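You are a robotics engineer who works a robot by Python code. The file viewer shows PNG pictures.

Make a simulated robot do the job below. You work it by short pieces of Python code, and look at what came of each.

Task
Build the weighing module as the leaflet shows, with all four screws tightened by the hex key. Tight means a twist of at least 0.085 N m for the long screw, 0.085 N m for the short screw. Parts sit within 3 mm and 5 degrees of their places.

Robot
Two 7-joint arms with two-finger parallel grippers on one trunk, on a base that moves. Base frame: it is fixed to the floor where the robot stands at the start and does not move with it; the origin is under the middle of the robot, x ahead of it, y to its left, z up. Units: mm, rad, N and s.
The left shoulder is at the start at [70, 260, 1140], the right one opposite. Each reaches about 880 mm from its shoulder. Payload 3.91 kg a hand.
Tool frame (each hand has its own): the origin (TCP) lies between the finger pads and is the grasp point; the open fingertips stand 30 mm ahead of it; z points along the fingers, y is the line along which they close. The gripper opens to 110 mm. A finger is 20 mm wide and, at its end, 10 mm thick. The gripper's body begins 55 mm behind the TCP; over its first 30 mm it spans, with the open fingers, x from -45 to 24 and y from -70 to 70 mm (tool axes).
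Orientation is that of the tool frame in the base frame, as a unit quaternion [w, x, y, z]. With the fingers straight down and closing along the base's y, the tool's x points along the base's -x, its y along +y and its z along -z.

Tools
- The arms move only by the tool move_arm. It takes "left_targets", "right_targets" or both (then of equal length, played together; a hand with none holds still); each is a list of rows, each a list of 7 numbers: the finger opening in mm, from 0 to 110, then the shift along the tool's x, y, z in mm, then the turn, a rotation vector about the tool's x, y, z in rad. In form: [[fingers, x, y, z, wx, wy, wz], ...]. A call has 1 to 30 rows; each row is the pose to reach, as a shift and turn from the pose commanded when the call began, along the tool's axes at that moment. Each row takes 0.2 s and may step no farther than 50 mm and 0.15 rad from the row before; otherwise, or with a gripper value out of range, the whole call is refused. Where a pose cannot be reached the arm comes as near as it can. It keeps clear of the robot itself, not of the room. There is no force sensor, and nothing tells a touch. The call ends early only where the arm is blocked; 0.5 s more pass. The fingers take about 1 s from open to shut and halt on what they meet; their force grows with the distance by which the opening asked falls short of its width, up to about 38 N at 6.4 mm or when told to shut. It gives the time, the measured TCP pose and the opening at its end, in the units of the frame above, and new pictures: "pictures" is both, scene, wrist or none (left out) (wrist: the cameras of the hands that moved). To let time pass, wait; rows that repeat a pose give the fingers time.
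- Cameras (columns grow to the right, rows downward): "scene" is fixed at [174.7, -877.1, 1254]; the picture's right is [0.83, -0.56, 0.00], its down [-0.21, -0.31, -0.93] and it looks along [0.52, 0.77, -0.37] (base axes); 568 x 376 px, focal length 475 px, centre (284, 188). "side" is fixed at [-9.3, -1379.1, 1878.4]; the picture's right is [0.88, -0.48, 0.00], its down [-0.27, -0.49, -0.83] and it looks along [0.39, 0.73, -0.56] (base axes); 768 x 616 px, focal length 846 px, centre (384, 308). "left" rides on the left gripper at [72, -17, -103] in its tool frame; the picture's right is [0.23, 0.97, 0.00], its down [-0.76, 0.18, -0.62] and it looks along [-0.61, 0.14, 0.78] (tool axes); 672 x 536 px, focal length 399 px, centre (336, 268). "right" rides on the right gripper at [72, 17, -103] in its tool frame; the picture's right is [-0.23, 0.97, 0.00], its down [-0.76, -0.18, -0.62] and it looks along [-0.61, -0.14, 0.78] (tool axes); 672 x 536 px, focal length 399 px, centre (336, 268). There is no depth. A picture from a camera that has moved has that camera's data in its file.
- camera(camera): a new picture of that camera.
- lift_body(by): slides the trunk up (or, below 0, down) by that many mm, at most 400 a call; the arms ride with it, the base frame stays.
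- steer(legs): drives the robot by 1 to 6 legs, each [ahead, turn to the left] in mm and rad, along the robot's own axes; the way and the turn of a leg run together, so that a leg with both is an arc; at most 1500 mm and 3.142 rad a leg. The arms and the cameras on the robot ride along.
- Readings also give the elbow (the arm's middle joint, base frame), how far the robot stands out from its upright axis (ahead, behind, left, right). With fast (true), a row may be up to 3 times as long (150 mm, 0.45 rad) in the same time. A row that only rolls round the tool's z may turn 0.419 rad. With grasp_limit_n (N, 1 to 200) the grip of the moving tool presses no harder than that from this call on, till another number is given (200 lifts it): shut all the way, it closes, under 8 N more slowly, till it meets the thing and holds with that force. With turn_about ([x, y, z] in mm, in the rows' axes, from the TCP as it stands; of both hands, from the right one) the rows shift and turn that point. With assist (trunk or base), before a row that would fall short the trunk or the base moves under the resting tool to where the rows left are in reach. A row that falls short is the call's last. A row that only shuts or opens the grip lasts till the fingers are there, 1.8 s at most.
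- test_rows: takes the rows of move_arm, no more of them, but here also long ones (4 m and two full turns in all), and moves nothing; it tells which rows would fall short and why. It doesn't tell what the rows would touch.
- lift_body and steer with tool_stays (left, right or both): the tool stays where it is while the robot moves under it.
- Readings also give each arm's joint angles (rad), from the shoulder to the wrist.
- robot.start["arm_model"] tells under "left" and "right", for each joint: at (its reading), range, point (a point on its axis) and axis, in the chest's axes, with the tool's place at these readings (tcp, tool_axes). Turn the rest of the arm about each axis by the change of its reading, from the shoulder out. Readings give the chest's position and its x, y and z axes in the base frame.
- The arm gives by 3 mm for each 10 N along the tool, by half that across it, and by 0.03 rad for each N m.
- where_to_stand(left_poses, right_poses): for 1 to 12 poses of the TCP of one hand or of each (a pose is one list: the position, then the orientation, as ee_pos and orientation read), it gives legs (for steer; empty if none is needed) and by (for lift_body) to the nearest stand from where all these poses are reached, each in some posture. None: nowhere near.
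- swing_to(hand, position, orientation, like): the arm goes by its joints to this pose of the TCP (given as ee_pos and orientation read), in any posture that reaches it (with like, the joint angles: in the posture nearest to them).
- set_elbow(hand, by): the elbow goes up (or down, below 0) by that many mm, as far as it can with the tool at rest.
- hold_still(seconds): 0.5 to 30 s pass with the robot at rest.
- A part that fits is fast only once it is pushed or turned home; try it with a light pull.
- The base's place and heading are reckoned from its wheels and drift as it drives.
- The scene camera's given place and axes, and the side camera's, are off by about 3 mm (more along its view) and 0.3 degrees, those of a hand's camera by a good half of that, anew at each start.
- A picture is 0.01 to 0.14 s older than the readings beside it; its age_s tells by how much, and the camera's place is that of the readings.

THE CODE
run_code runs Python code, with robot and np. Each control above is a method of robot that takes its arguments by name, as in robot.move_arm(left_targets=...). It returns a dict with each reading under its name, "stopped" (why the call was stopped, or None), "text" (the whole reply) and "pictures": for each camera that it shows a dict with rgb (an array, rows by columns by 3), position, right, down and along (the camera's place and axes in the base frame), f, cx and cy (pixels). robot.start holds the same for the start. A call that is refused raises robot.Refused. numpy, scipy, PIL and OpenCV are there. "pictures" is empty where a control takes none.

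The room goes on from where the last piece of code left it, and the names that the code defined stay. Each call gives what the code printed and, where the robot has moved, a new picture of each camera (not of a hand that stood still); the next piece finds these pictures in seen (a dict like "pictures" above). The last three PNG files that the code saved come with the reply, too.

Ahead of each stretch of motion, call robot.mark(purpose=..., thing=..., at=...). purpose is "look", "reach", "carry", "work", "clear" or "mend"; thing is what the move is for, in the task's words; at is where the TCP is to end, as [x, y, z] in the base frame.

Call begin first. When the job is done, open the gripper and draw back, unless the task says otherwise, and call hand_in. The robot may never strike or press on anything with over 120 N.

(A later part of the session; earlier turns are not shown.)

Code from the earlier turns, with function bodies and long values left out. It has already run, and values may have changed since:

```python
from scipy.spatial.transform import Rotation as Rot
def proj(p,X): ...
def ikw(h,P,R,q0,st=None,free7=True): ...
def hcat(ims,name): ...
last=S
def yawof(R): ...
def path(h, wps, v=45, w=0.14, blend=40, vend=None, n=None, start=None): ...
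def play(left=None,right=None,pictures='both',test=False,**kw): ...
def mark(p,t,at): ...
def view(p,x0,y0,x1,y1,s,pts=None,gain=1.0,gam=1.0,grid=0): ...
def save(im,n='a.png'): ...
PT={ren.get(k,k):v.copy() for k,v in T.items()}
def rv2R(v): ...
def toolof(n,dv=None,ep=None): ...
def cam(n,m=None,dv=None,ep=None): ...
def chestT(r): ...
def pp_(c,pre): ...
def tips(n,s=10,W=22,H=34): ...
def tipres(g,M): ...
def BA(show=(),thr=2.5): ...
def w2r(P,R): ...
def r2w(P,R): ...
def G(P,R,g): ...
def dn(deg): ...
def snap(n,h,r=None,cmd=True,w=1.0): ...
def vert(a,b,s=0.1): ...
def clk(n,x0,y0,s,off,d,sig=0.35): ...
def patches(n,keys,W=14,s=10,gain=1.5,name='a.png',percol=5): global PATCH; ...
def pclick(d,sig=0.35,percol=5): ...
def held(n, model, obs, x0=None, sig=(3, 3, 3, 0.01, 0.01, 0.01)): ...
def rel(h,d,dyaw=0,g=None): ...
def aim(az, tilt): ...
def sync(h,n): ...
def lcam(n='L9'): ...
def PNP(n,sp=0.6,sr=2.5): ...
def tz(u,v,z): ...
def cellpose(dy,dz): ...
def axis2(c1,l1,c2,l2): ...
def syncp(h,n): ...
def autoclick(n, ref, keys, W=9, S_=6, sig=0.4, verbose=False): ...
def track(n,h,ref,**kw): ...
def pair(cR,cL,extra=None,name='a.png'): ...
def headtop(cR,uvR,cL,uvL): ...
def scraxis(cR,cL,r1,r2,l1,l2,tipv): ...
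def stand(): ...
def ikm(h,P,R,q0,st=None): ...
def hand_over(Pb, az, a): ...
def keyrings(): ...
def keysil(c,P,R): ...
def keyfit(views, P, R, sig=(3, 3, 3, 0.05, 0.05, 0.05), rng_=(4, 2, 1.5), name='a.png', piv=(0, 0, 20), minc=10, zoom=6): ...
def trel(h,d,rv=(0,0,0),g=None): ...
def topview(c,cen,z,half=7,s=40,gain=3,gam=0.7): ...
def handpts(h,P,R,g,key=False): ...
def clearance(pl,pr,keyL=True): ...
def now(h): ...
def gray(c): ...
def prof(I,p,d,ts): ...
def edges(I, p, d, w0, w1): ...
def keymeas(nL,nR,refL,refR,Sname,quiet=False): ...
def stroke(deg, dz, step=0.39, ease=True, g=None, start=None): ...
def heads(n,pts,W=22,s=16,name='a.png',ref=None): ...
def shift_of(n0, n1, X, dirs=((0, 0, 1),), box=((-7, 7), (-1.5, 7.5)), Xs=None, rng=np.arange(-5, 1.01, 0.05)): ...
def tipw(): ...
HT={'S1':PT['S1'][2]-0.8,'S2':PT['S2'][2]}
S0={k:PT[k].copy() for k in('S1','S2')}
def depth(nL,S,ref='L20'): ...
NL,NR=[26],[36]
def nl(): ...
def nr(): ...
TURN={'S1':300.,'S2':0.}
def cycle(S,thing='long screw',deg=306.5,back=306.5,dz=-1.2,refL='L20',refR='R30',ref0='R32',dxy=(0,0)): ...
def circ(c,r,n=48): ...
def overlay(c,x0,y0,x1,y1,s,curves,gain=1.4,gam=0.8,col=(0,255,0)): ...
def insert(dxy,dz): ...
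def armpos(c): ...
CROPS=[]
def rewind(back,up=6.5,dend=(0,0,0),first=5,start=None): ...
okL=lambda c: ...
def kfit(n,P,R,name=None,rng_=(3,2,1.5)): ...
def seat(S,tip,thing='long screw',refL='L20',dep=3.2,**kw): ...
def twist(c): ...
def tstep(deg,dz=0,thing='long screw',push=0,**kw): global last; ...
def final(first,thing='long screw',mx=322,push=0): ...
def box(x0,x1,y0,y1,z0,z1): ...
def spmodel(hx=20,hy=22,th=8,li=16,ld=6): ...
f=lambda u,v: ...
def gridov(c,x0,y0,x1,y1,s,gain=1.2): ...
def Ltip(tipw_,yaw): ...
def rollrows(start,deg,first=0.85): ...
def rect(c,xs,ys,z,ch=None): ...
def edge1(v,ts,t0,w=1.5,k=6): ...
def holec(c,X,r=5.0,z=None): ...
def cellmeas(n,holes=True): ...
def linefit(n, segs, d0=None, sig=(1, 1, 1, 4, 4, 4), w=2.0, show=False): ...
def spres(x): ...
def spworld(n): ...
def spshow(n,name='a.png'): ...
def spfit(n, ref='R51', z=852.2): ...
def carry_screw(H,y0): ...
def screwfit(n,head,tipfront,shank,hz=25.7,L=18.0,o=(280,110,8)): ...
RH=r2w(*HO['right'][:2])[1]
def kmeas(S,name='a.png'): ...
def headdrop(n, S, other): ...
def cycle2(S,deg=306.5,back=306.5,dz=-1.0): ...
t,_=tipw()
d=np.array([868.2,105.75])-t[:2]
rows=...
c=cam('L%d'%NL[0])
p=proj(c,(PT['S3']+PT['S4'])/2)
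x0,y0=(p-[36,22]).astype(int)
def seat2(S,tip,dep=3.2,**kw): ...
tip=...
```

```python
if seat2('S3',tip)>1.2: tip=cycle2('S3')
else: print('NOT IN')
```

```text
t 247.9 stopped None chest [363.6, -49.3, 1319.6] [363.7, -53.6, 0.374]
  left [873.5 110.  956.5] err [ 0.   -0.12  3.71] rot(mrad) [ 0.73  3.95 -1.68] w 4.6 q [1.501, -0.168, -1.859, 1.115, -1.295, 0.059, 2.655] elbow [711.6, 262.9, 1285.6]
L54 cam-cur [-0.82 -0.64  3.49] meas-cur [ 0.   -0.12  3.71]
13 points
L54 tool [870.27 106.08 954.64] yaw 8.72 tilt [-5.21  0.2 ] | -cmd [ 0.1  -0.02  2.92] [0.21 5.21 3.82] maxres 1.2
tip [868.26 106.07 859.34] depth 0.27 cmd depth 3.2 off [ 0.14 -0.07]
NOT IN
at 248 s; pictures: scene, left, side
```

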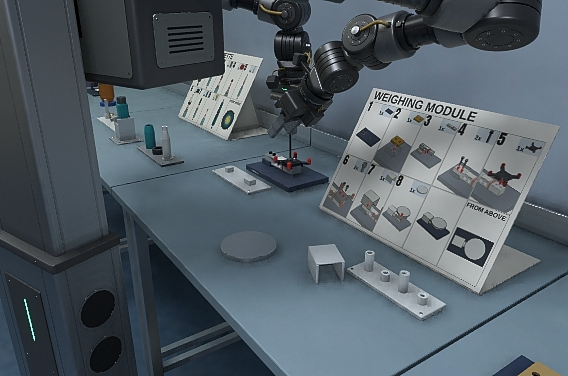

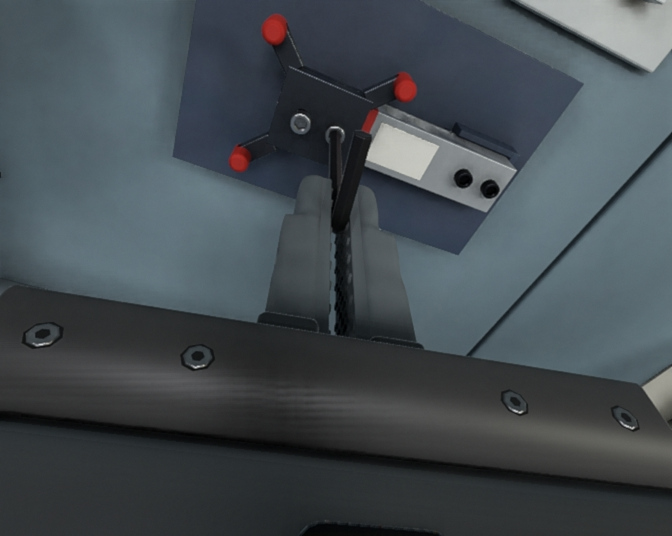

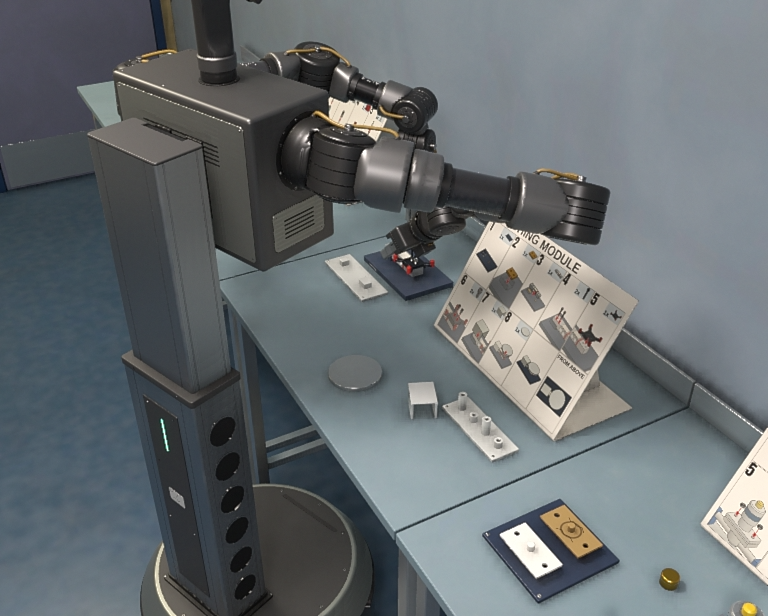

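```python
rows=[rel('left',[0,0,-1.0]),rel('left',[0,0,-1.6])]
mark('work','short screw',rows[-1][0]);r=play(left=rows,pictures='wrist')
if depth(nl(),'S3','L46')>1.2: tip=cycle2('S3',dz=-0.3)
else: print('NOT IN')
```

```text
t 248.5 stopped None chest [363.5, -49.3, 1319.6] [363.7, -53.6, 0.374]
  left [872.4 108.2 954.1] err [-1.1  -1.92  2.91] rot(mrad) [ 0.73  3.95 -1.68] w 4.6 q [1.496, -0.169, -1.861, 1.11, -1.292, 0.058, 2.653] elbow [705.8, 264.8, 1282.5]
L55 cam-cur [-0.03 -0.52  2.71] meas-cur [-1.1  -1.92  2.91]
13 points
L55 tool [870.26 105.94 952.19] yaw 8.74 tilt [-5.06  0.95] | -cmd [ 0.08 -0.16  2.07] [0.96 5.06 4.11] maxres 1.5
tip [868.26 106.   856.9 ] depth 2.72 cmd depth 4.8 off [ 0.14 -0.14]
t 251.9 stopped None chest [364.0, -49.4, 1318.2] [363.7, -53.6, 0.374]
  left [873.  111.8 953.7] err [0.14 0.48 2.81] rot(mrad) [-4.06  4.94 -0.17] w 4.6 q [1.655, -0.22, -2.185, 1.222, -0.99, 0.286, -2.494] elbow [713.7, 253.1, 1331.2]
t 255.8 stopped None chest [363.8, -49.0, 1320.5] [363.7, -53.6, 0.374]
  left [872.7 109.7 958.7] err [-0.8  -0.41  2.55] rot(mrad) [-1.11  1.8  -1.68] w 4.6 q [1.487, -0.162, -1.819, 1.112, -1.325, 0.026, 2.639] elbow [708.3, 265.4, 1282.4]
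L56 cam-cur [ 0.26 -0.95  1.27] meas-cur [-0.8  -0.41  2.55]
13 points
L56 tool [870.52 106.13 956.4 ] yaw 8.5 tilt [-0.59  1.8 ] | -cmd [0.35 0.03 1.31] [ 1.8   0.59 -0.01] maxres 1.4
L56 tip [868.95 106.28 861.1 ] to socket [-0.82 -0.14 -2.31]
heads [array([ 0.97, -3.4 ]), array([ 0.97, -0.1 ])] expected -3.3152777777777778
at 256 s; pictures: scene, side, a.png
```

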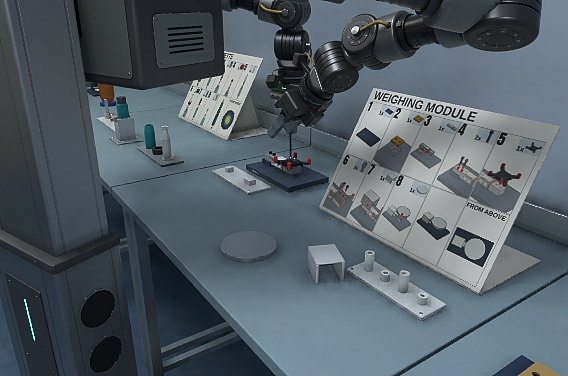

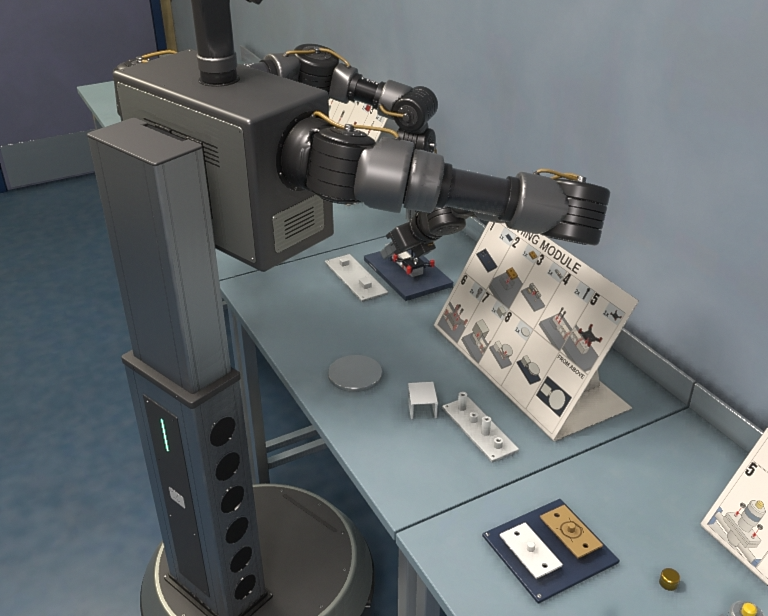

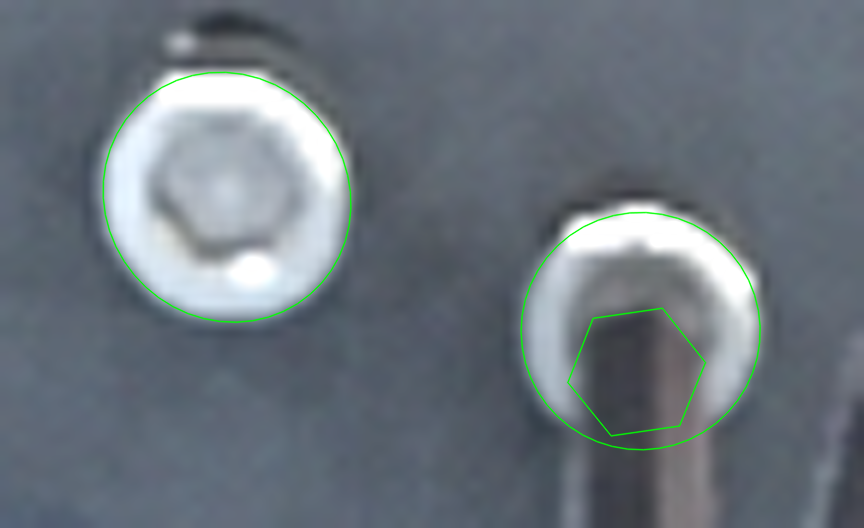

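```python
def final(first,thing='short screw',mx=322,push=0,lim=26):
    CROPS.clear();tot=first;w0=w=tstep(first,-first/360,thing=thing,push=push,grasp_limit_n=lim);tw=twist(last['pictures']['left']);print('  twist',tw);tw=tw[0]
    while w<5.3 and tw>-11 and not last['stopped']:
        d=24 if tw>-0.9 else (16 if tw>-3.5 else 9)
        if tot+d>mx: print('out of range');break
        w=tstep(d,-0.03,thing=thing);tot+=d;tw=twist(last['pictures']['left']);print('  total',tot,'twist',tw);tw=tw[0]
    hcat(CROPS[-6:],'a.png');return tot,tw,w
print(twist(cam('L56')))
if seat2('S3',tip,dep=4.0)>1.2: res=final(215)
else: print('NOT IN')
```

```text
(np.float64(0.0), np.float64(49.7))
t 256.9 stopped None chest [363.7, -48.9, 1318.3] [363.7, -53.6, 0.374]
  left [871.5 109.8 953.7] err [-1.39 -0.12  2.55] rot(mrad) [-0.95 -0.2  -1.69] w 4.6 q [1.517, -0.168, -1.894, 1.141, -1.264, 0.077, 2.681] elbow [709.2, 267.2, 1291.8]
L57 cam-cur [-1.15 -0.96  2.22] meas-cur [-1.39 -0.12  2.55]
13 points
L57 tool [869.59 105.96 951.87] yaw 8.58 tilt [0.99 1.5 ] | -cmd [0.03 0.06 1.79] [ 1.5  -0.99  1.33] maxres 1.4
tip [868.17 106.08 856.57] depth 2.22 cmd depth 4.0 off [ 0.05 -0.06]
t 259.5 None yaw 153.5 w 4.9 err [0.28 0.88 1.64] rot [-3.35 -1.69 -4.87] j7 -0.918
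  twist (np.float64(0.25), np.float64(55.9))
t 260.3 None yaw 129.5 w 4.9 err [-0.07 -0.46  0.37] rot [-1.92  2.46 -4.19] j7 -1.335
  total 239 twist (np.float64(0.0), np.float64(56.1))
t 261.2 None yaw 105.5 w 4.9 err [-0.56 -0.58  0.4 ] rot [-4.14  2.21 -1.42] j7 -1.749
  total 263 twist (np.float64(-1.5), np.float64(51.2))
t 261.8 None yaw 89.5 w 5.0 err [-0.98 -0.58  0.43] rot [-2.36  4.04  6.9 ] j7 -2.025
  total 279 twist (np.float64(-6.5), np.float64(36.3))
t 262.7 None yaw 80.5 w 5.6 err [-0.91 -0.43  0.46] rot [-1.8   6.96  2.61] j7 -2.21
  total 288 twist (np.float64(-12.0), np.float64(55.0))
at 263 s; pictures: scene, left, side, a.png
```

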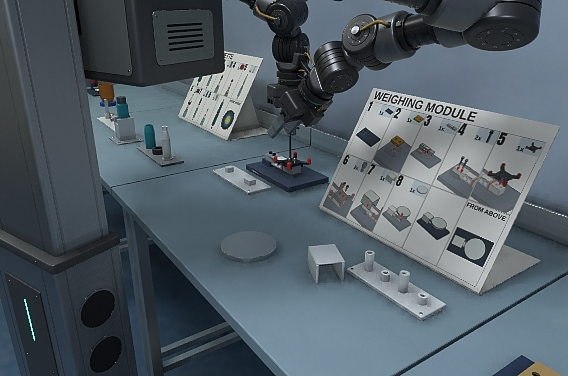

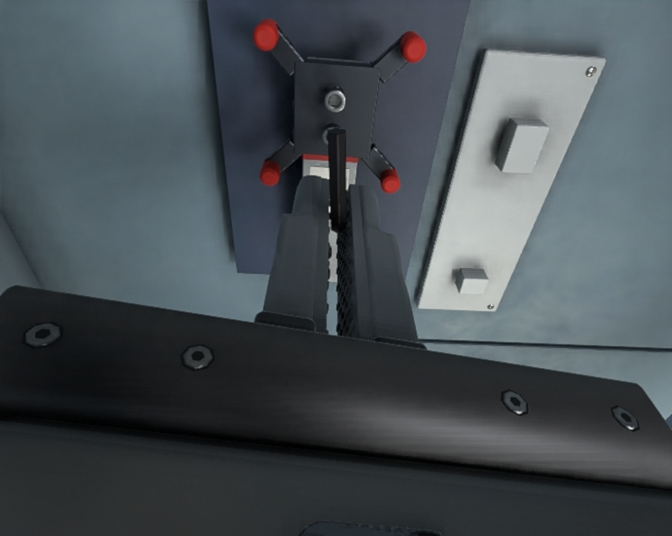

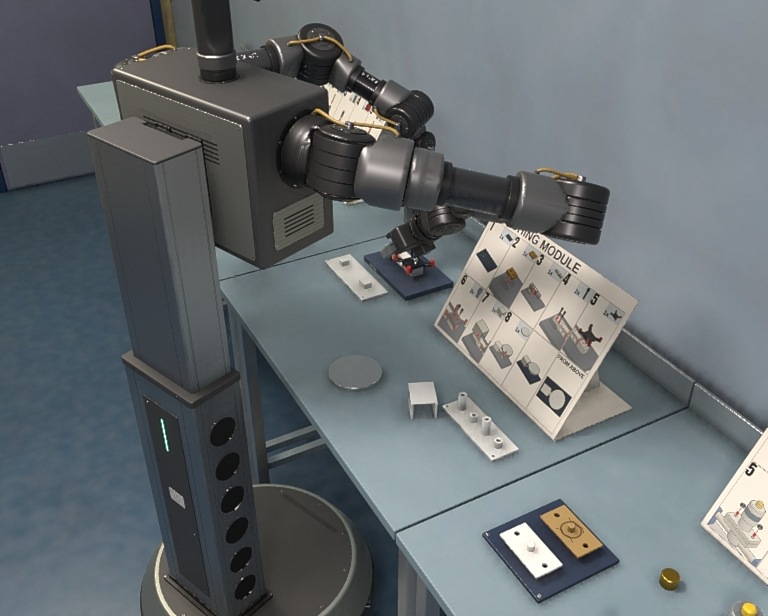

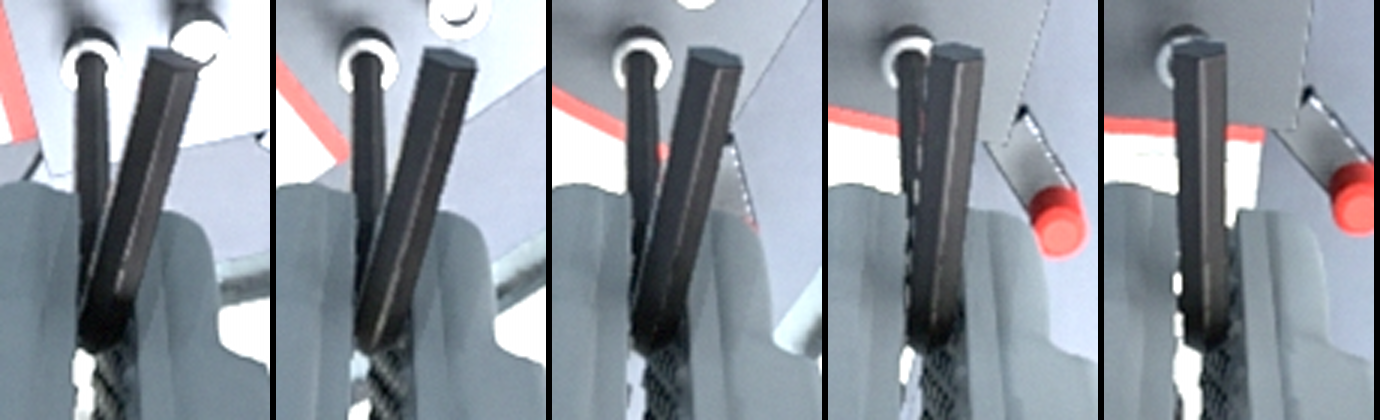

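```python
HT['S3']=S0['S3'][2]-4.0;PT['S3'][2]=HT['S3']
t,y=tipw();print(t,y)
pre=stroke(-13,0,step=0.15,ease=False)
KTn=np.array([1.7,0.2,95.3])
tg=np.r_[PT['S4'][:2]+[0.1+0.2,-0.3],HT['S4']+1.0]
rows=pre+rewind(362-y-13,up=HT['S4']+3.2-t[2],dend=tg-t,start=pre[-1][:2])
mark('reach','short screw',rows[-1][0])
r=play(left=rows,pictures='wrist')
KT=KTn;tip=kmeas('S4');print('heads',headdrop('L%d'%NL[0],'S3','S4'),twist(cam('L%d'%NL[0])))
hcat([view(cam(n),310,120,390,250,3.5,None,gain=2.2,gam=0.8) for n in('L56','L%d'%NL[0])],'b.png')
```

```text
[868.05 105.88 854.07] 80.49999999999999
t 267.0 stopped None chest [363.2, -51.1, 1322.5] [363.7, -53.6, 0.374]
  left [872.2  92.7 961.6] err [-1.19  0.99  2.15] rot(mrad) [ 1.05 -0.16  1.6 ] w 4.7 q [1.499, -0.206, -1.848, 1.094, -1.307, 0.056, 2.559] elbow [708.3, 251.0, 1288.1]
L58 cam-cur [ 0.96 -0.97  1.62] meas-cur [-1.19  0.99  2.15]
13 points
L58 tool [870.    88.16 959.86] yaw 2.24 tilt [-3.93  1.8 ] | -cmd [0.07 0.46 1.46] [1.81 3.93 4.18] maxres 1.7
L58 tip [867.92  88.47 864.57] to socket [ 0.2  -0.32 -2.47]
heads [array([ 0.51, -4.1 ]), array([ 0.96, -0.3 ])] (np.float64(-1.25), np.float64(40.2))
at 267 s; pictures: scene, left, side, a.png, b.png
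```

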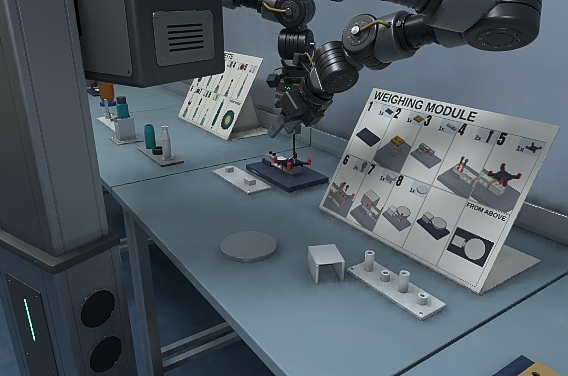

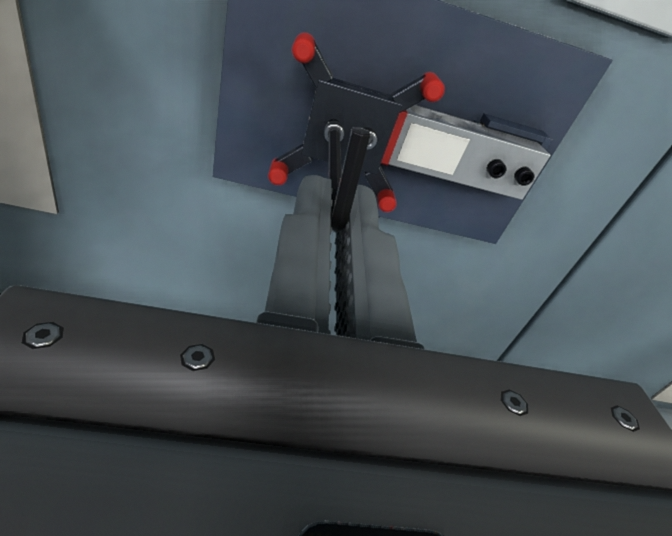

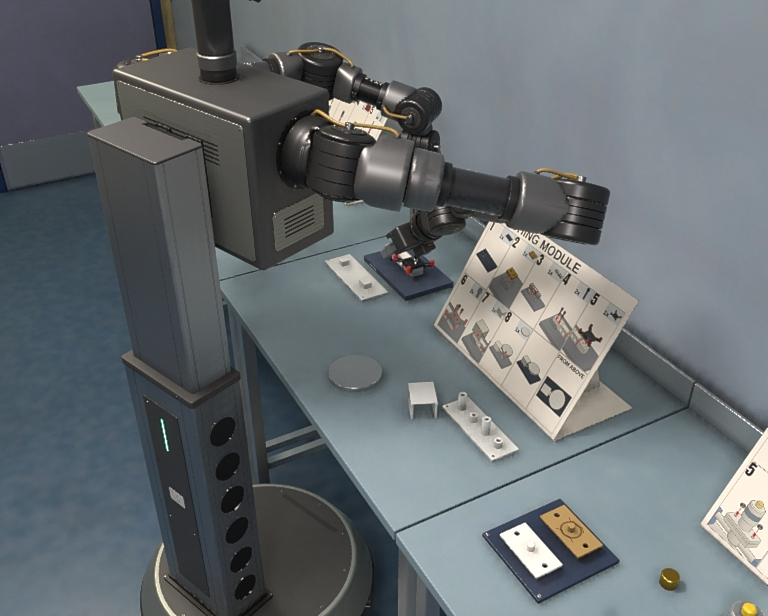

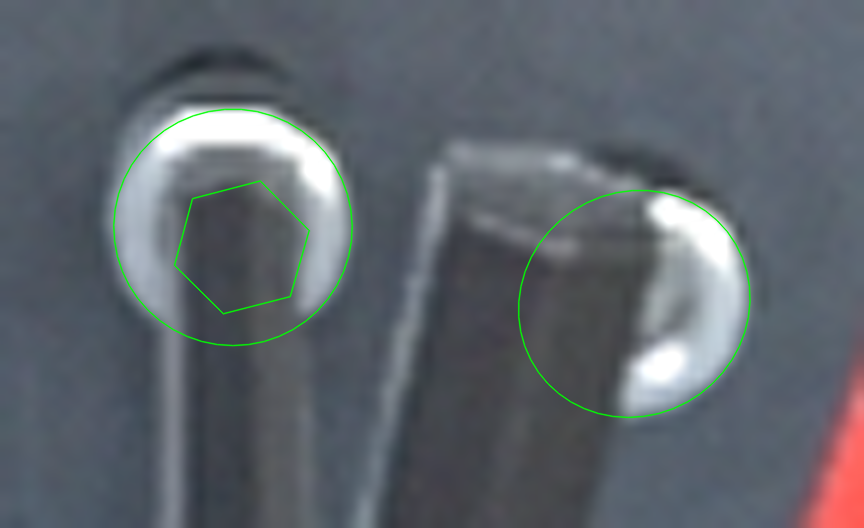

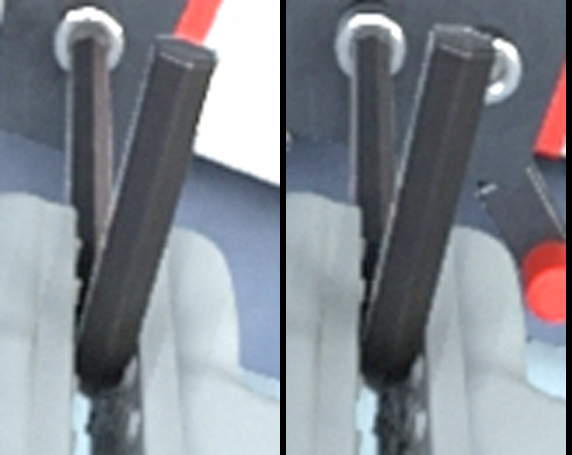

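```python
KTOP=np.array([3.7,0.1,4.3])
if seat2('S4',tip,dep=4.0,grasp_limit_n=200)>1.2:
    tip=cycle2('S4',deg=300,dz=-0.7)
    if tip is not None and seat2('S4',tip,dep=4.0)>1.2: tip=cycle2('S4',dz=-0.7)
    else: print('NOT IN')
else: print('NOT IN')
```

```text
t 267.8 stopped None chest [363.4, -49.3, 1322.7] [363.7, -53.6, 0.374]
  left [871.8  90.9 959.6] err [-1.68 -0.68  5.15] rot(mrad) [ 3.05 -0.11 -2.4 ] w 4.3 q [1.494, -0.213, -1.854, 1.082, -1.304, 0.054, 2.553] elbow [708.3, 249.2, 1285.0]
L59 cam-cur [-0.09 -1.48  4.08] meas-cur [-1.68 -0.68  5.15]
12 points
L59 tool [870.12  87.63 957.23] yaw 2.25 tilt [-1.85  4.96] | -cmd [0.11 0.06 3.83] [4.96 1.84 4.39] maxres 1.5
tip [868.24  88.23 861.94] depth 0.16 cmd depth 4.0 off [0.12 0.08]
NOT IN
at 268 s; pictures: scene, side
```

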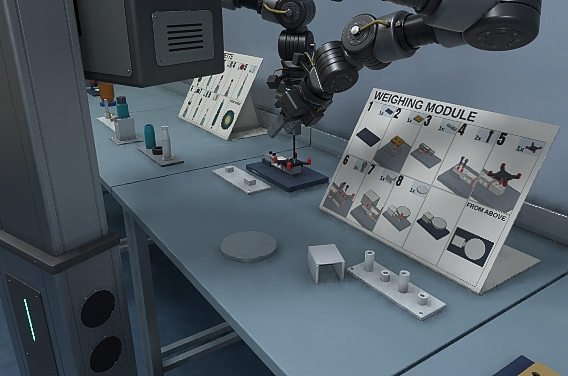

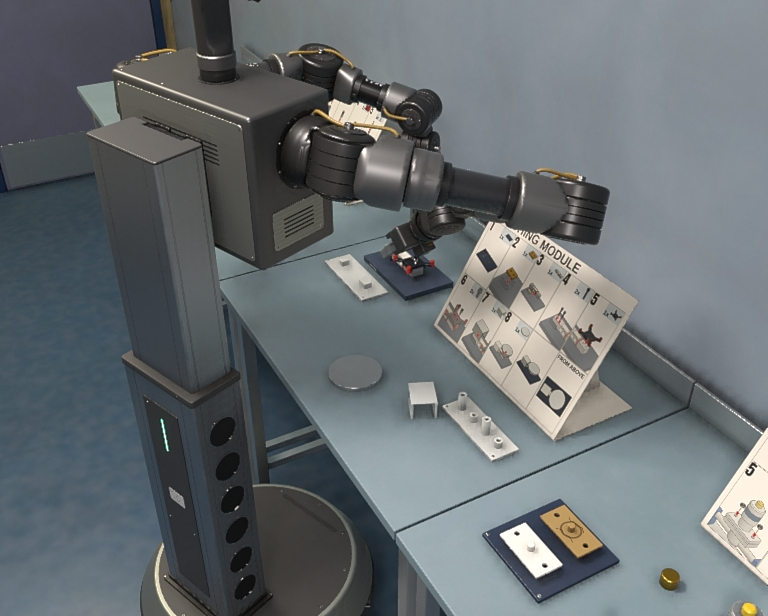

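```python
rows=stroke(12,0,step=0.07,ease=False)
mark('work','short screw',rows[-1][0]);r=play(left=rows,pictures='wrist')
dep=depth(nl(),'S4','L46')
c=cam('L%d'%NL[0]);Pt,Rt=toolof('L%d'%NL[0]);p=proj(c,(PT['S3']+PT['S4'])/2);x0,y0=(p-[36,22]).astype(int)
save(overlay(c,x0,y0,x0+72,y0+44,10,[circ(PT['S3'],5),circ(PT['S4'],5)],gain=2.2,gam=0.8),'a.png')
```

```text
t 268.8 stopped None chest [365.1, -50.3, 1323.0] [363.7, -53.6, 0.374]
  left [872.4  90.5 956.8] err [-1.01 -0.72  2.35] rot(mrad) [ 2.87 -2.52  2.92] w 4.4 q [1.504, -0.213, -1.885, 1.103, -1.276, 0.072, 2.37] elbow [709.9, 246.3, 1290.9]
L60 cam-cur [-0.84 -1.74  1.44] meas-cur [-1.01 -0.72  2.35]
12 points
L60 tool [869.84  87.4  954.64] yaw -9.59 tilt [1.77 3.76] | -cmd [-0.1   0.19  1.24] [ 3.75 -1.79  7.18] maxres 1.5
tip [868.37  88.24 859.34] depth 2.76 cmd depth 4.0 off [0.25 0.09]
at 269 s; pictures: scene, left, side, a.png
```

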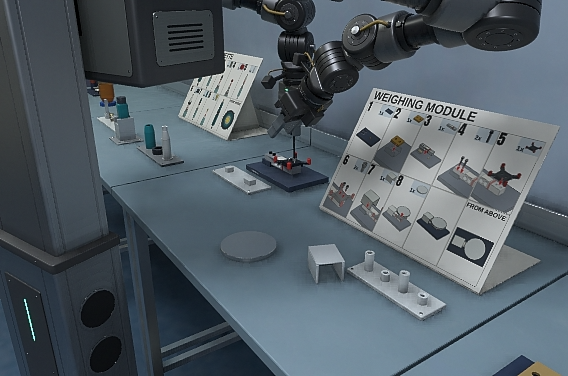

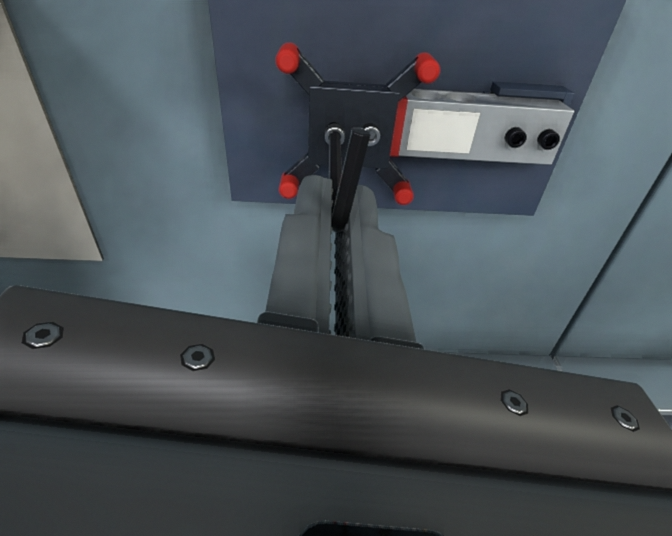

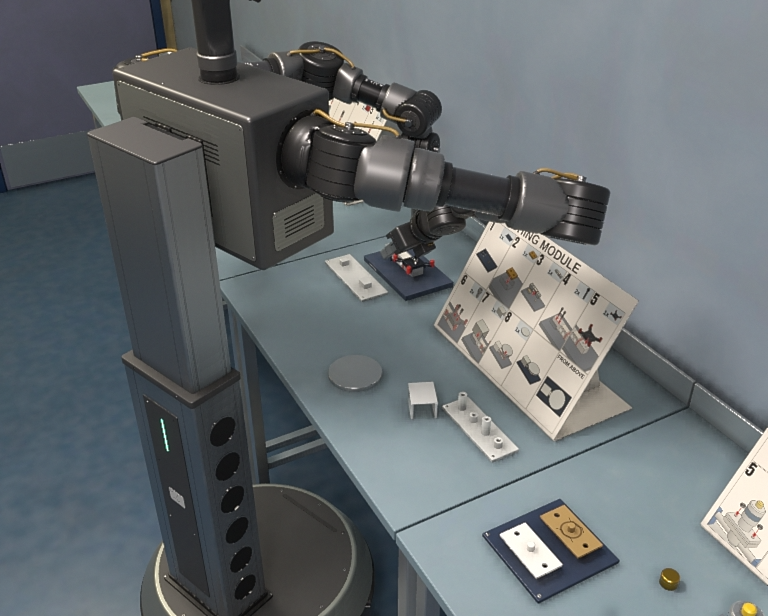

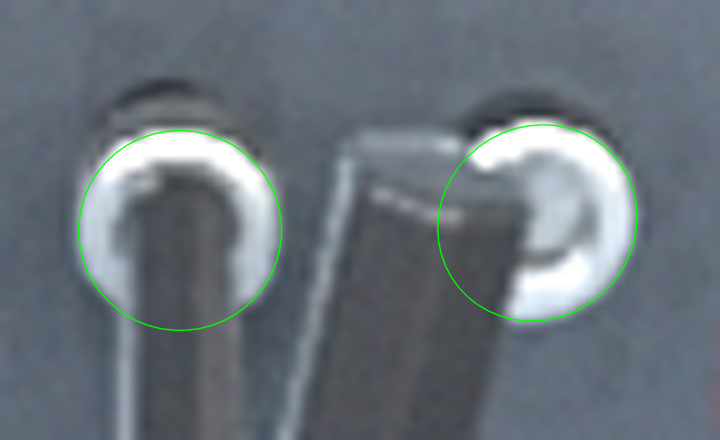

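```python
TURN['S4']=6.5;HT['S4']-=0.02
tip=cycle2('S4',deg=288,dz=-0.7)
if tip is not None and seat2('S4',tip,dep=3.8)>1.2: tip=cycle2('S4',dz=-0.7)
else: print('NOT IN')
```

```text
t 272.1 stopped None chest [364.6, -50.1, 1328.2] [363.7, -53.6, 0.374]
  left [872.2  93.9 956.1] err [-0.53  0.78  2.35] rot(mrad) [ 1.8  -0.87 -1.21] w 4.4 q [1.63, -0.258, -2.171, 1.189, -1.011, 0.271, -2.491] elbow [713.2, 237.0, 1332.8]
t 276.0 stopped None chest [363.4, -49.7, 1325.6] [363.7, -53.6, 0.374]
  left [872.7  92.6 961.1] err [-0.78  0.83  2.45] rot(mrad) [-5.4   5.47  2.31] w 4.4 q [1.506, -0.208, -1.876, 1.094, -1.281, 0.082, 2.683] elbow [711.3, 250.3, 1295.1]
L61 cam-cur [1.34 0.44 1.91] meas-cur [-0.78  0.83  2.45]
11 points
L61 tool [870.61  88.61 958.74] yaw 8.94 tilt [-7.7  -4.84] | -cmd [0.59 0.85 1.15] [-4.81  7.72  7.67] maxres 0.9
L61 tip [868.17  88.08 863.46] to socket [-0.05  0.07 -2.16]
heads [array([ 0.95, -1.  ]), array([ 0.4, -3.9])] expected -0.8
t 276.9 stopped None chest [363.4, -49.9, 1325.5] [363.7, -53.6, 0.374]
  left [872.5  92.1 955.4] err [-0.91  0.22  1.55] rot(mrad) [-1.11  1.8   0.31] w 4.4 q [1.497, -0.211, -1.881, 1.089, -1.276, 0.073, 2.676] elbow [712.4, 252.6, 1287.7]
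L62 cam-cur [-0.32 -0.92  1.73] meas-cur [-0.91  0.22  1.55]
11 points
L62 tool [870.5   88.37 953.98] yaw 8.72 tilt [-4.3  -0.75] | -cmd [0.55 0.5  1.18] [-0.75  4.3   3.76] maxres 1.0
tip [868.38  88.24 858.69] depth 2.61 cmd depth 3.8 off [0.26 0.09]
t 280.3 stopped None chest [363.0, -49.3, 1322.8] [363.7, -53.6, 0.374]
  left [873.2  93.  954.2] err [ 0.54 -0.23  1.05] rot(mrad) [ 1.43  3.59 -2.92] w 4.4 q [1.646, -0.262, -2.183, 1.194, -0.998, 0.288, -2.48] elbow [712.6, 233.2, 1330.8]
t 284.2 stopped None chest [363.2, -49.1, 1323.0] [363.7, -53.6, 0.374]
  left [872.9  93.  960.6] err [-0.51  1.12  2.78] rot(mrad) [-0.95 -0.2   0.31] w 4.4 q [1.496, -0.204, -1.848, 1.096, -1.306, 0.052, 2.674] elbow [708.8, 249.8, 1286.6]
L63 cam-cur [0.32 0.02 1.31] meas-cur [-0.51  1.12  2.78]
11 points
L63 tool [869.7   88.98 958.22] yaw 8.77 tilt [-3.72  1.52] | -cmd [-0.25  1.11  1.45] [1.53 3.72 4.7 ] maxres 0.8
L63 tip [867.63  89.06 862.93] to socket [ 0.48 -0.91 -2.46]
heads [array([ 0.94, -1.8 ]), array([ 0.34, -4.4 ])] expected -1.6333333333333333
at 284 s; pictures: scene, left, side, a.png
```

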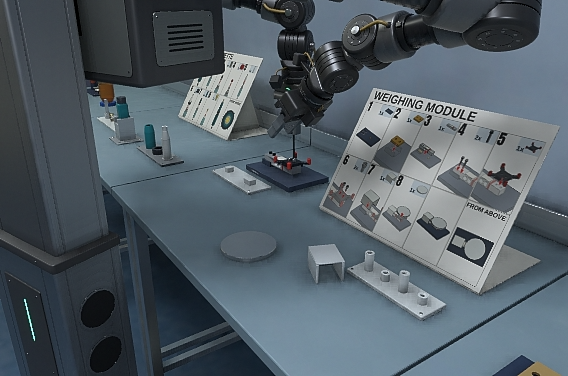

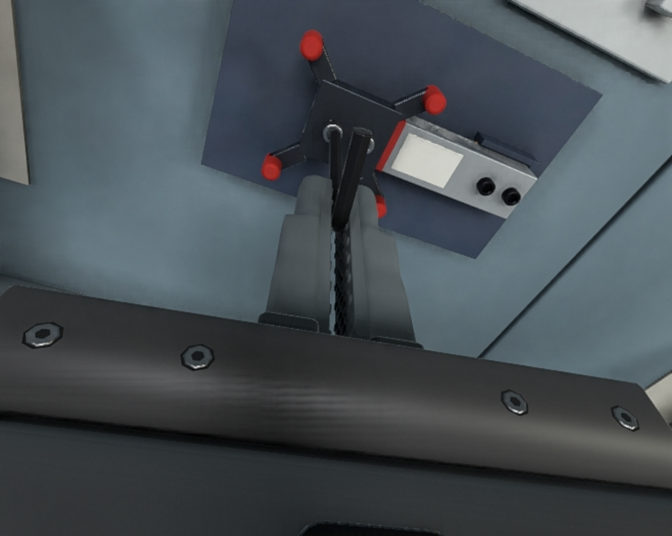

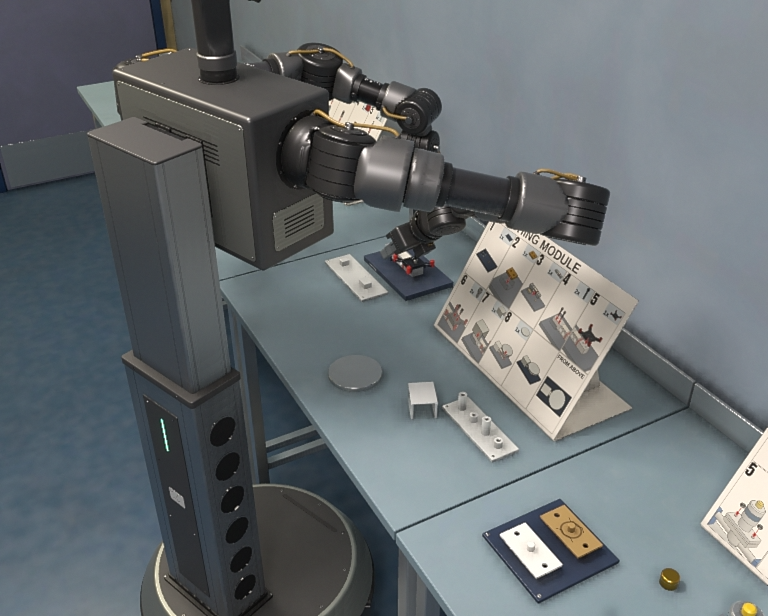

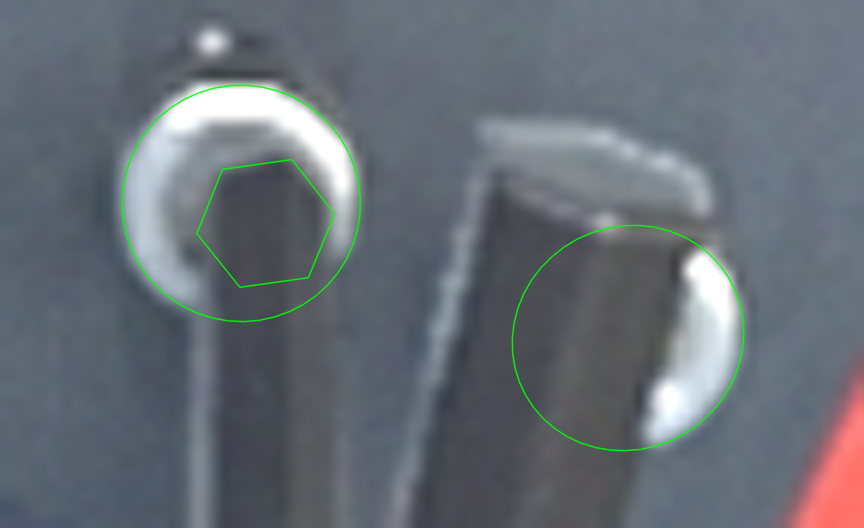

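```python
for i in range(2):
    if seat2('S4',tip,dep=3.8)<1.2: print('NOT IN');break
    tip=cycle2('S4',dz=-0.7)
    if tip is None: break
```

```text
t 285.4 stopped None chest [363.3, -49.3, 1323.0] [363.7, -53.6, 0.374]
  left [872.9  91.4 955.8] err [-0.72 -0.09  2.78] rot(mrad) [ 0.89  1.95 -1.68] w 4.4 q [1.487, -0.209, -1.854, 1.08, -1.3, 0.052, 2.662] elbow [708.4, 244.8, 1288.6]
L64 cam-cur [-0.92 -0.92  2.59] meas-cur [-0.72 -0.09  2.78]
11 points
L64 tool [870.48  88.15 953.46] yaw 8.65 tilt [-4.35  1.08] | -cmd [0.32 0.66 1.5 ] [1.08 4.35 2.59] maxres 1.1
tip [868.35  88.19 858.17] depth 2.3 cmd depth 3.8 off [0.23 0.04]
t 288.7 stopped None chest [364.3, -50.0, 1322.7] [363.7, -53.6, 0.374]
  left [873.5  93.8 953.3] err [0.63 0.96 0.98] rot(mrad) [ 1.44  3.59 -4.64] w 4.4 q [1.639, -0.26, -2.169, 1.187, -1.016, 0.283, -2.494] elbow [714.1, 233.3, 1329.5]
t 292.8 stopped None chest [363.6, -49.9, 1326.8] [363.7, -53.6, 0.374]
  left [872.7  91.5 958.4] err [-0.92  0.01  1.42] rot(mrad) [-1.11  1.8  -1.68] w 4.4 q [1.477, -0.204, -1.833, 1.082, -1.314, 0.03, 2.656] elbow [711.0, 252.4, 1283.6]
L65 cam-cur [-1.33 -0.39  2.23] meas-cur [-0.92  0.01  1.42]
11 points
L65 tool [869.72  87.96 957.36] yaw 8.65 tilt [-3.08  0.14] | -cmd [-0.43  0.48  1.43] [0.14 3.08 2.54] maxres 0.8
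L65 tip [867.72  87.92 862.07] to socket [ 0.4   0.23 -2.44]
heads [array([ 0.94, -2.7 ]), array([ 0.37, -3.7 ])] expected -2.466666666666667
t 293.7 stopped None chest [363.5, -49.7, 1326.8] [363.7, -53.6, 0.374]
  left [873.6  92.4 953.8] err [-0.07  0.57  1.62] rot(mrad) [-1.26  3.79 -1.68] w 4.4 q [1.468, -0.209, -1.838, 1.066, -1.307, 0.03, 2.646] elbow [710.3, 249.6, 1285.2]
L66 cam-cur [-0.16 -0.95  1.41] meas-cur [-0.07  0.57  1.62]
11 points
L66 tool [870.33  88.07 952.39] yaw 8.62 tilt [-3.49 -0.  ] | -cmd [0.12 0.25 1.26] [0.   3.49 2.13] maxres 0.8
tip [868.28  88.01 857.1 ] depth 2.53 cmd depth 3.8 off [ 0.17 -0.14]
t 297.2 stopped None chest [364.5, -50.3, 1325.4] [363.7, -53.6, 0.374]
  left [872.8  94.6 954.1] err [-0.12  1.42  2.62] rot(mrad) [-4.06  4.93 -1.21] w 4.4 q [1.644, -0.267, -2.206, 1.192, -0.974, 0.3, -2.468] elbow [713.1, 232.8, 1333.9]
t 301.0 stopped None chest [364.7, -50.3, 1323.4] [363.7, -53.6, 0.374]
  left [873.8  91.9 957.8] err [0.13 0.07 1.65] rot(mrad) [-0.79 -2.19 -1.69] w 4.4 q [1.48, -0.204, -1.831, 1.082, -1.314, 0.031, 2.656] elbow [709.1, 251.9, 1281.8]
L67 cam-cur [-1.31 -0.93  1.85] meas-cur [0.13 0.07 1.65]
11 points
L67 tool [870.37  88.54 956.22] yaw 8.71 tilt [-1.21 -1.27] | -cmd [0.16 0.72 1.12] [-1.27  1.21  3.73] maxres 1.2
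L67 tip [868.54  88.36 860.92] to socket [-0.43 -0.2  -2.12]
heads [array([ 0.95, -3.5 ]), array([ 0.37, -4.1 ])] expected -3.3
at 301 s; pictures: scene, side, a.png
```

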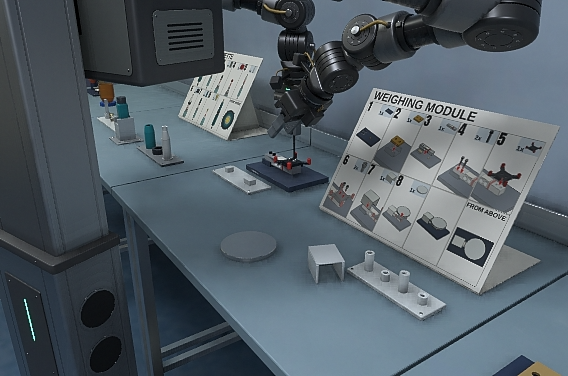

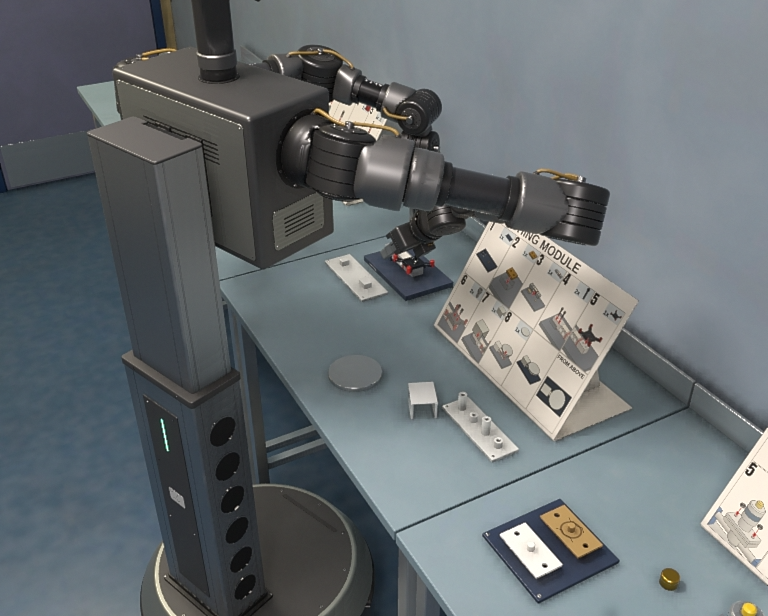

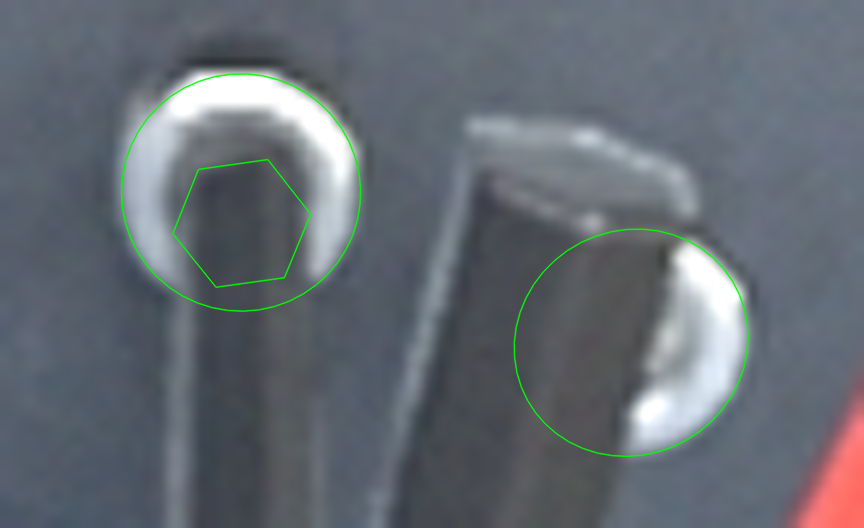

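```python
print(twist(cam('L67')))
if seat2('S4',tip,dep=3.8)>1.2: res=final(240,lim=30)
else: print('NOT IN')
```

```text
(np.float64(-0.25), np.float64(41.6))
t 301.8 stopped None chest [364.8, -50.5, 1323.3] [363.7, -53.6, 0.374]
  left [874.5  91.9 953.8] err [1.18 0.11 2.45] rot(mrad) [-2.94 -0.35 -3.68] w 4.4 q [1.471, -0.204, -1.836, 1.077, -1.307, 0.028, 2.649] elbow [708.2, 252.9, 1279.5]
L68 cam-cur [0.52 0.36 2.1 ] meas-cur [1.18 0.11 2.45]
11 points
L68 tool [870.17  88.39 951.54] yaw 8.58 tilt [-1.27 -2.23] | -cmd [0.31 0.61 1.24] [-2.23  1.27  1.38] maxres 1.0
tip [868.34  88.12 856.24] depth 2.56 cmd depth 3.8 off [ 0.22 -0.03]
t 304.6 None yaw 128.5 w 4.4 err [-0.3  -0.87  2.12] rot [-0.09  1.61 -3.76] j7 -1.325
  twist (np.float64(-0.5), np.float64(56.6))
t 305.4 None yaw 104.5 w 4.4 err [0.33 0.09 2.45] rot [0.27 1.39 3.23] j7 -1.758
  total 264 twist (np.float64(-0.75), np.float64(55.6))
t 306.3 None yaw 80.5 w 4.6 err [-0.28  0.53  1.88] rot [-4.62  7.18  8.25] j7 -2.18
  total 288 twist (np.float64(-7.0), np.float64(35.3))
t 307.0 None yaw 71.5 w 5.2 err [-0.63  0.23  1.91] rot [ 0.83 10.97  4.4 ] j7 -2.375
  total 297 twist (np.float64(-12.75), np.float64(40.3))
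at 307 s; pictures: scene, left, side, a.png
```

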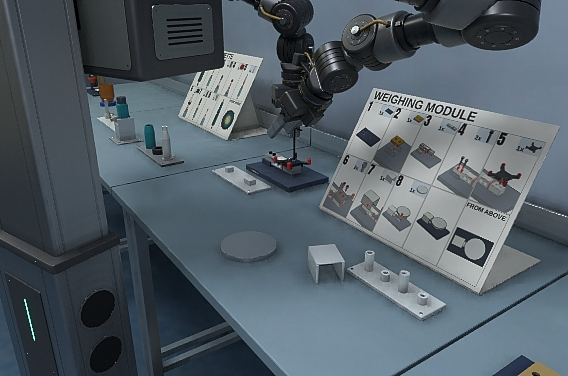

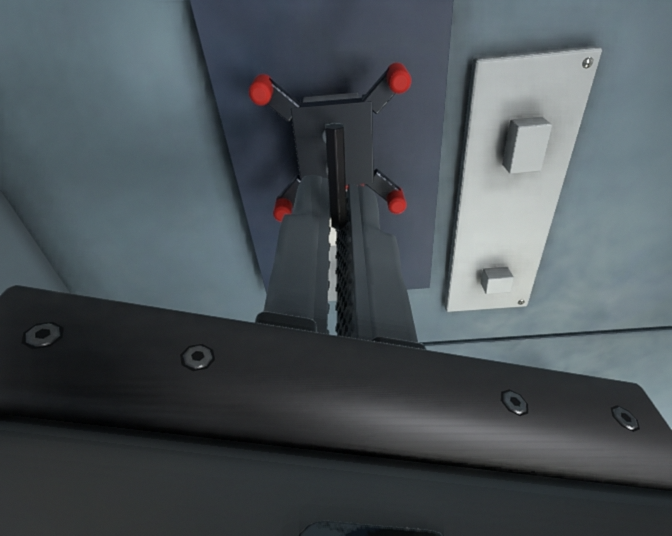

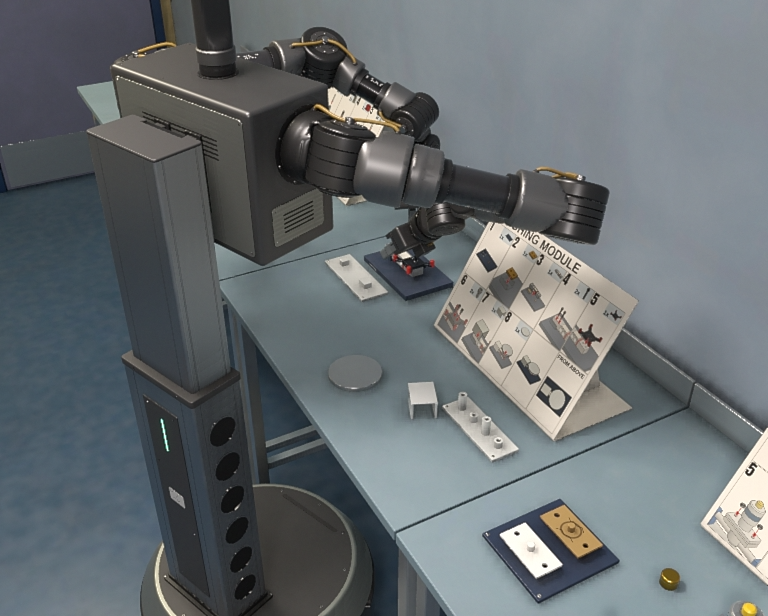

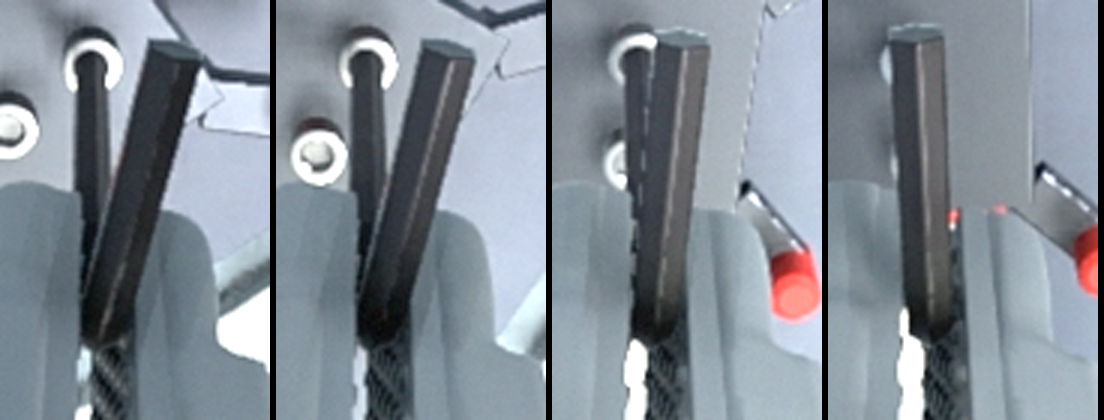

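```python
HT['S4']=S0['S4'][2]-4.0;PT['S4'][2]=HT['S4']
A_,B_=hand_over(np.array([729.4,38.8,987.7]),-80,45)
print(A_[0],B_[0],np.abs(A_[1]-RH).max())
t,y=tipw();print(t,y)
pl=stroke(-13.5,0,step=0.15,ease=False)
P_,R_=pl[-1][:2];tp=P_+R_@KT
for up,a in((4,5),(14,6),(34,13)):
    R=R_@rv2R(np.array([0,0,-np.radians(a)]));pl.append((tp+[0,0,up]-R@KT,R,0))
y1=yawof(r2w(*pl[-1][:2])[1]);print(y1)
rr=rollrows(pl[-1],-(360-20-y1),first=0.7)
P0,R0=pl[-1][:2];a=-np.radians(360-20-y1);n=11;sp=np.ones(n);sp[0]=0.75;sp[-1]=0.75
pl+=[(P0,R0@rv2R(np.array([0,0,a*u])),0) for u in np.cumsum(sp)/sp.sum()]
Bm=B_[0]+[20,25,8]
seg=path('left',[G(B_[0],B_[1],0)],v=24,w=0.135,start=pl[-1][:2])
pl+=seg
print(len(pl),clearance(pl,[now('right')]))
print(np.round([r2w(p,R)[0]+r2w(p,R)[1]@KT for p,R,g in seg],0).astype(int).tolist())
q=np.array([1.5,-0.2,-1.85,1.1,-1.3,0.05,2.2])
for p,R,g in seg[::2]+seg[-1:]:
    q,e,el=ikw('left',p,R,q,stand());print(np.round(q,2),e)
print(np.round(np.diff([0]+[0]),2),max(np.linalg.norm(Rot.from_matrix(a[1].T@b[1]).as_rotvec()) for a,b in zip(pl[:-1],pl[1:])))
```

```text
[739.53 -18.65 968.25] [729.03  40.89 989.82] 0.00020587679986396046
[868.15  87.72 854.24] 71.50000000000001
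98.00000000000001
25 [74, 79, 84, 87, 98, 99, 94, 91, 93, 99, 110, 106, 94, 91, 94, 97, 94, 90, 81, 66, 53, 42, 37, 37, 38]
[[856, 81, 889], [838, 65, 891], [819, 48, 894], [802, 33, 897], [786, 17, 902], [770, 2, 908], [754, -12, 915], [743, -22, 920], [739, -26, 922]]
[ 1.51 -0.14 -1.79  1.21 -1.31  0.05  2.25] 0.0
[ 1.42  0.03 -1.66  1.47 -1.23 -0.01  2.45] 0.0007
[ 1.31  0.18 -1.56  1.69 -1.13 -0.07  2.59] 0.0004
[ 1.16  0.31 -1.48  1.88 -0.99 -0.15  2.68] 0.0004
[ 1.08  0.38 -1.45  1.96 -0.9  -0.19  2.7 ] 0.0
[ 1.08  0.38 -1.45  1.96 -0.9  -0.19  2.7 ] 0.0
[0] 0.4022568371263124
at 307 s; pictures: none, as the robot has not moved
```

```python
mark('carry','hex key',pl[-1][0])
r=play(left=pl,pictures='both')
snap('L69','left');snap('R64','right')
def keyline(P,R,top,tip):
    u=(tip-top)/np.linalg.norm(tip-top);x=np.array([1.,0,0]);x-=u*(x@u);x/=np.linalg.norm(x)
    return P+R@top,R@np.array([x,np.cross(u,x),u]).T
PL,RL=toolof('L69');KP,KRw=keyline(PL,RL,np.array([4.6,0.1,4.3]),np.array([2.0,0.2,95.3]))
kl=[np.array([KP+KRw@[33,0,0],KP+KRw@[4,0,0],KP+KRw@[0,0,4],KP+KRw@[0,0,92]])]
hcat([overlay(cam('R64'),186,0,486,330,2.4,kl,gain=1.8,gam=0.85),overlay(cam('L69'),186,0,486,330,2.4,kl,gain=1.8,gam=0.85)],'a.png')
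```

```text
t 312.5 stopped None chest [363.4, -49.2, 1335.1] [363.7, -53.6, 0.374]
  left [733.2  44.5 993.4] err [0.34 0.69 2.55] rot(mrad) [-1.14  3.44 -5.72] w 4.6 q [1.134, 0.38, -1.532, 1.963, -0.829, -0.171, 2.719] elbow [600.9, 443.1, 1183.3]
L69 cam-cur [-0.22 -0.31  1.84] meas-cur [0.34 0.69 2.55]
R64 cam-cur [0.69 1.53 0.6 ] meas-cur [ 0.59  0.97 -1.44]
at 313 s; pictures: scene, left, side, a.png
```

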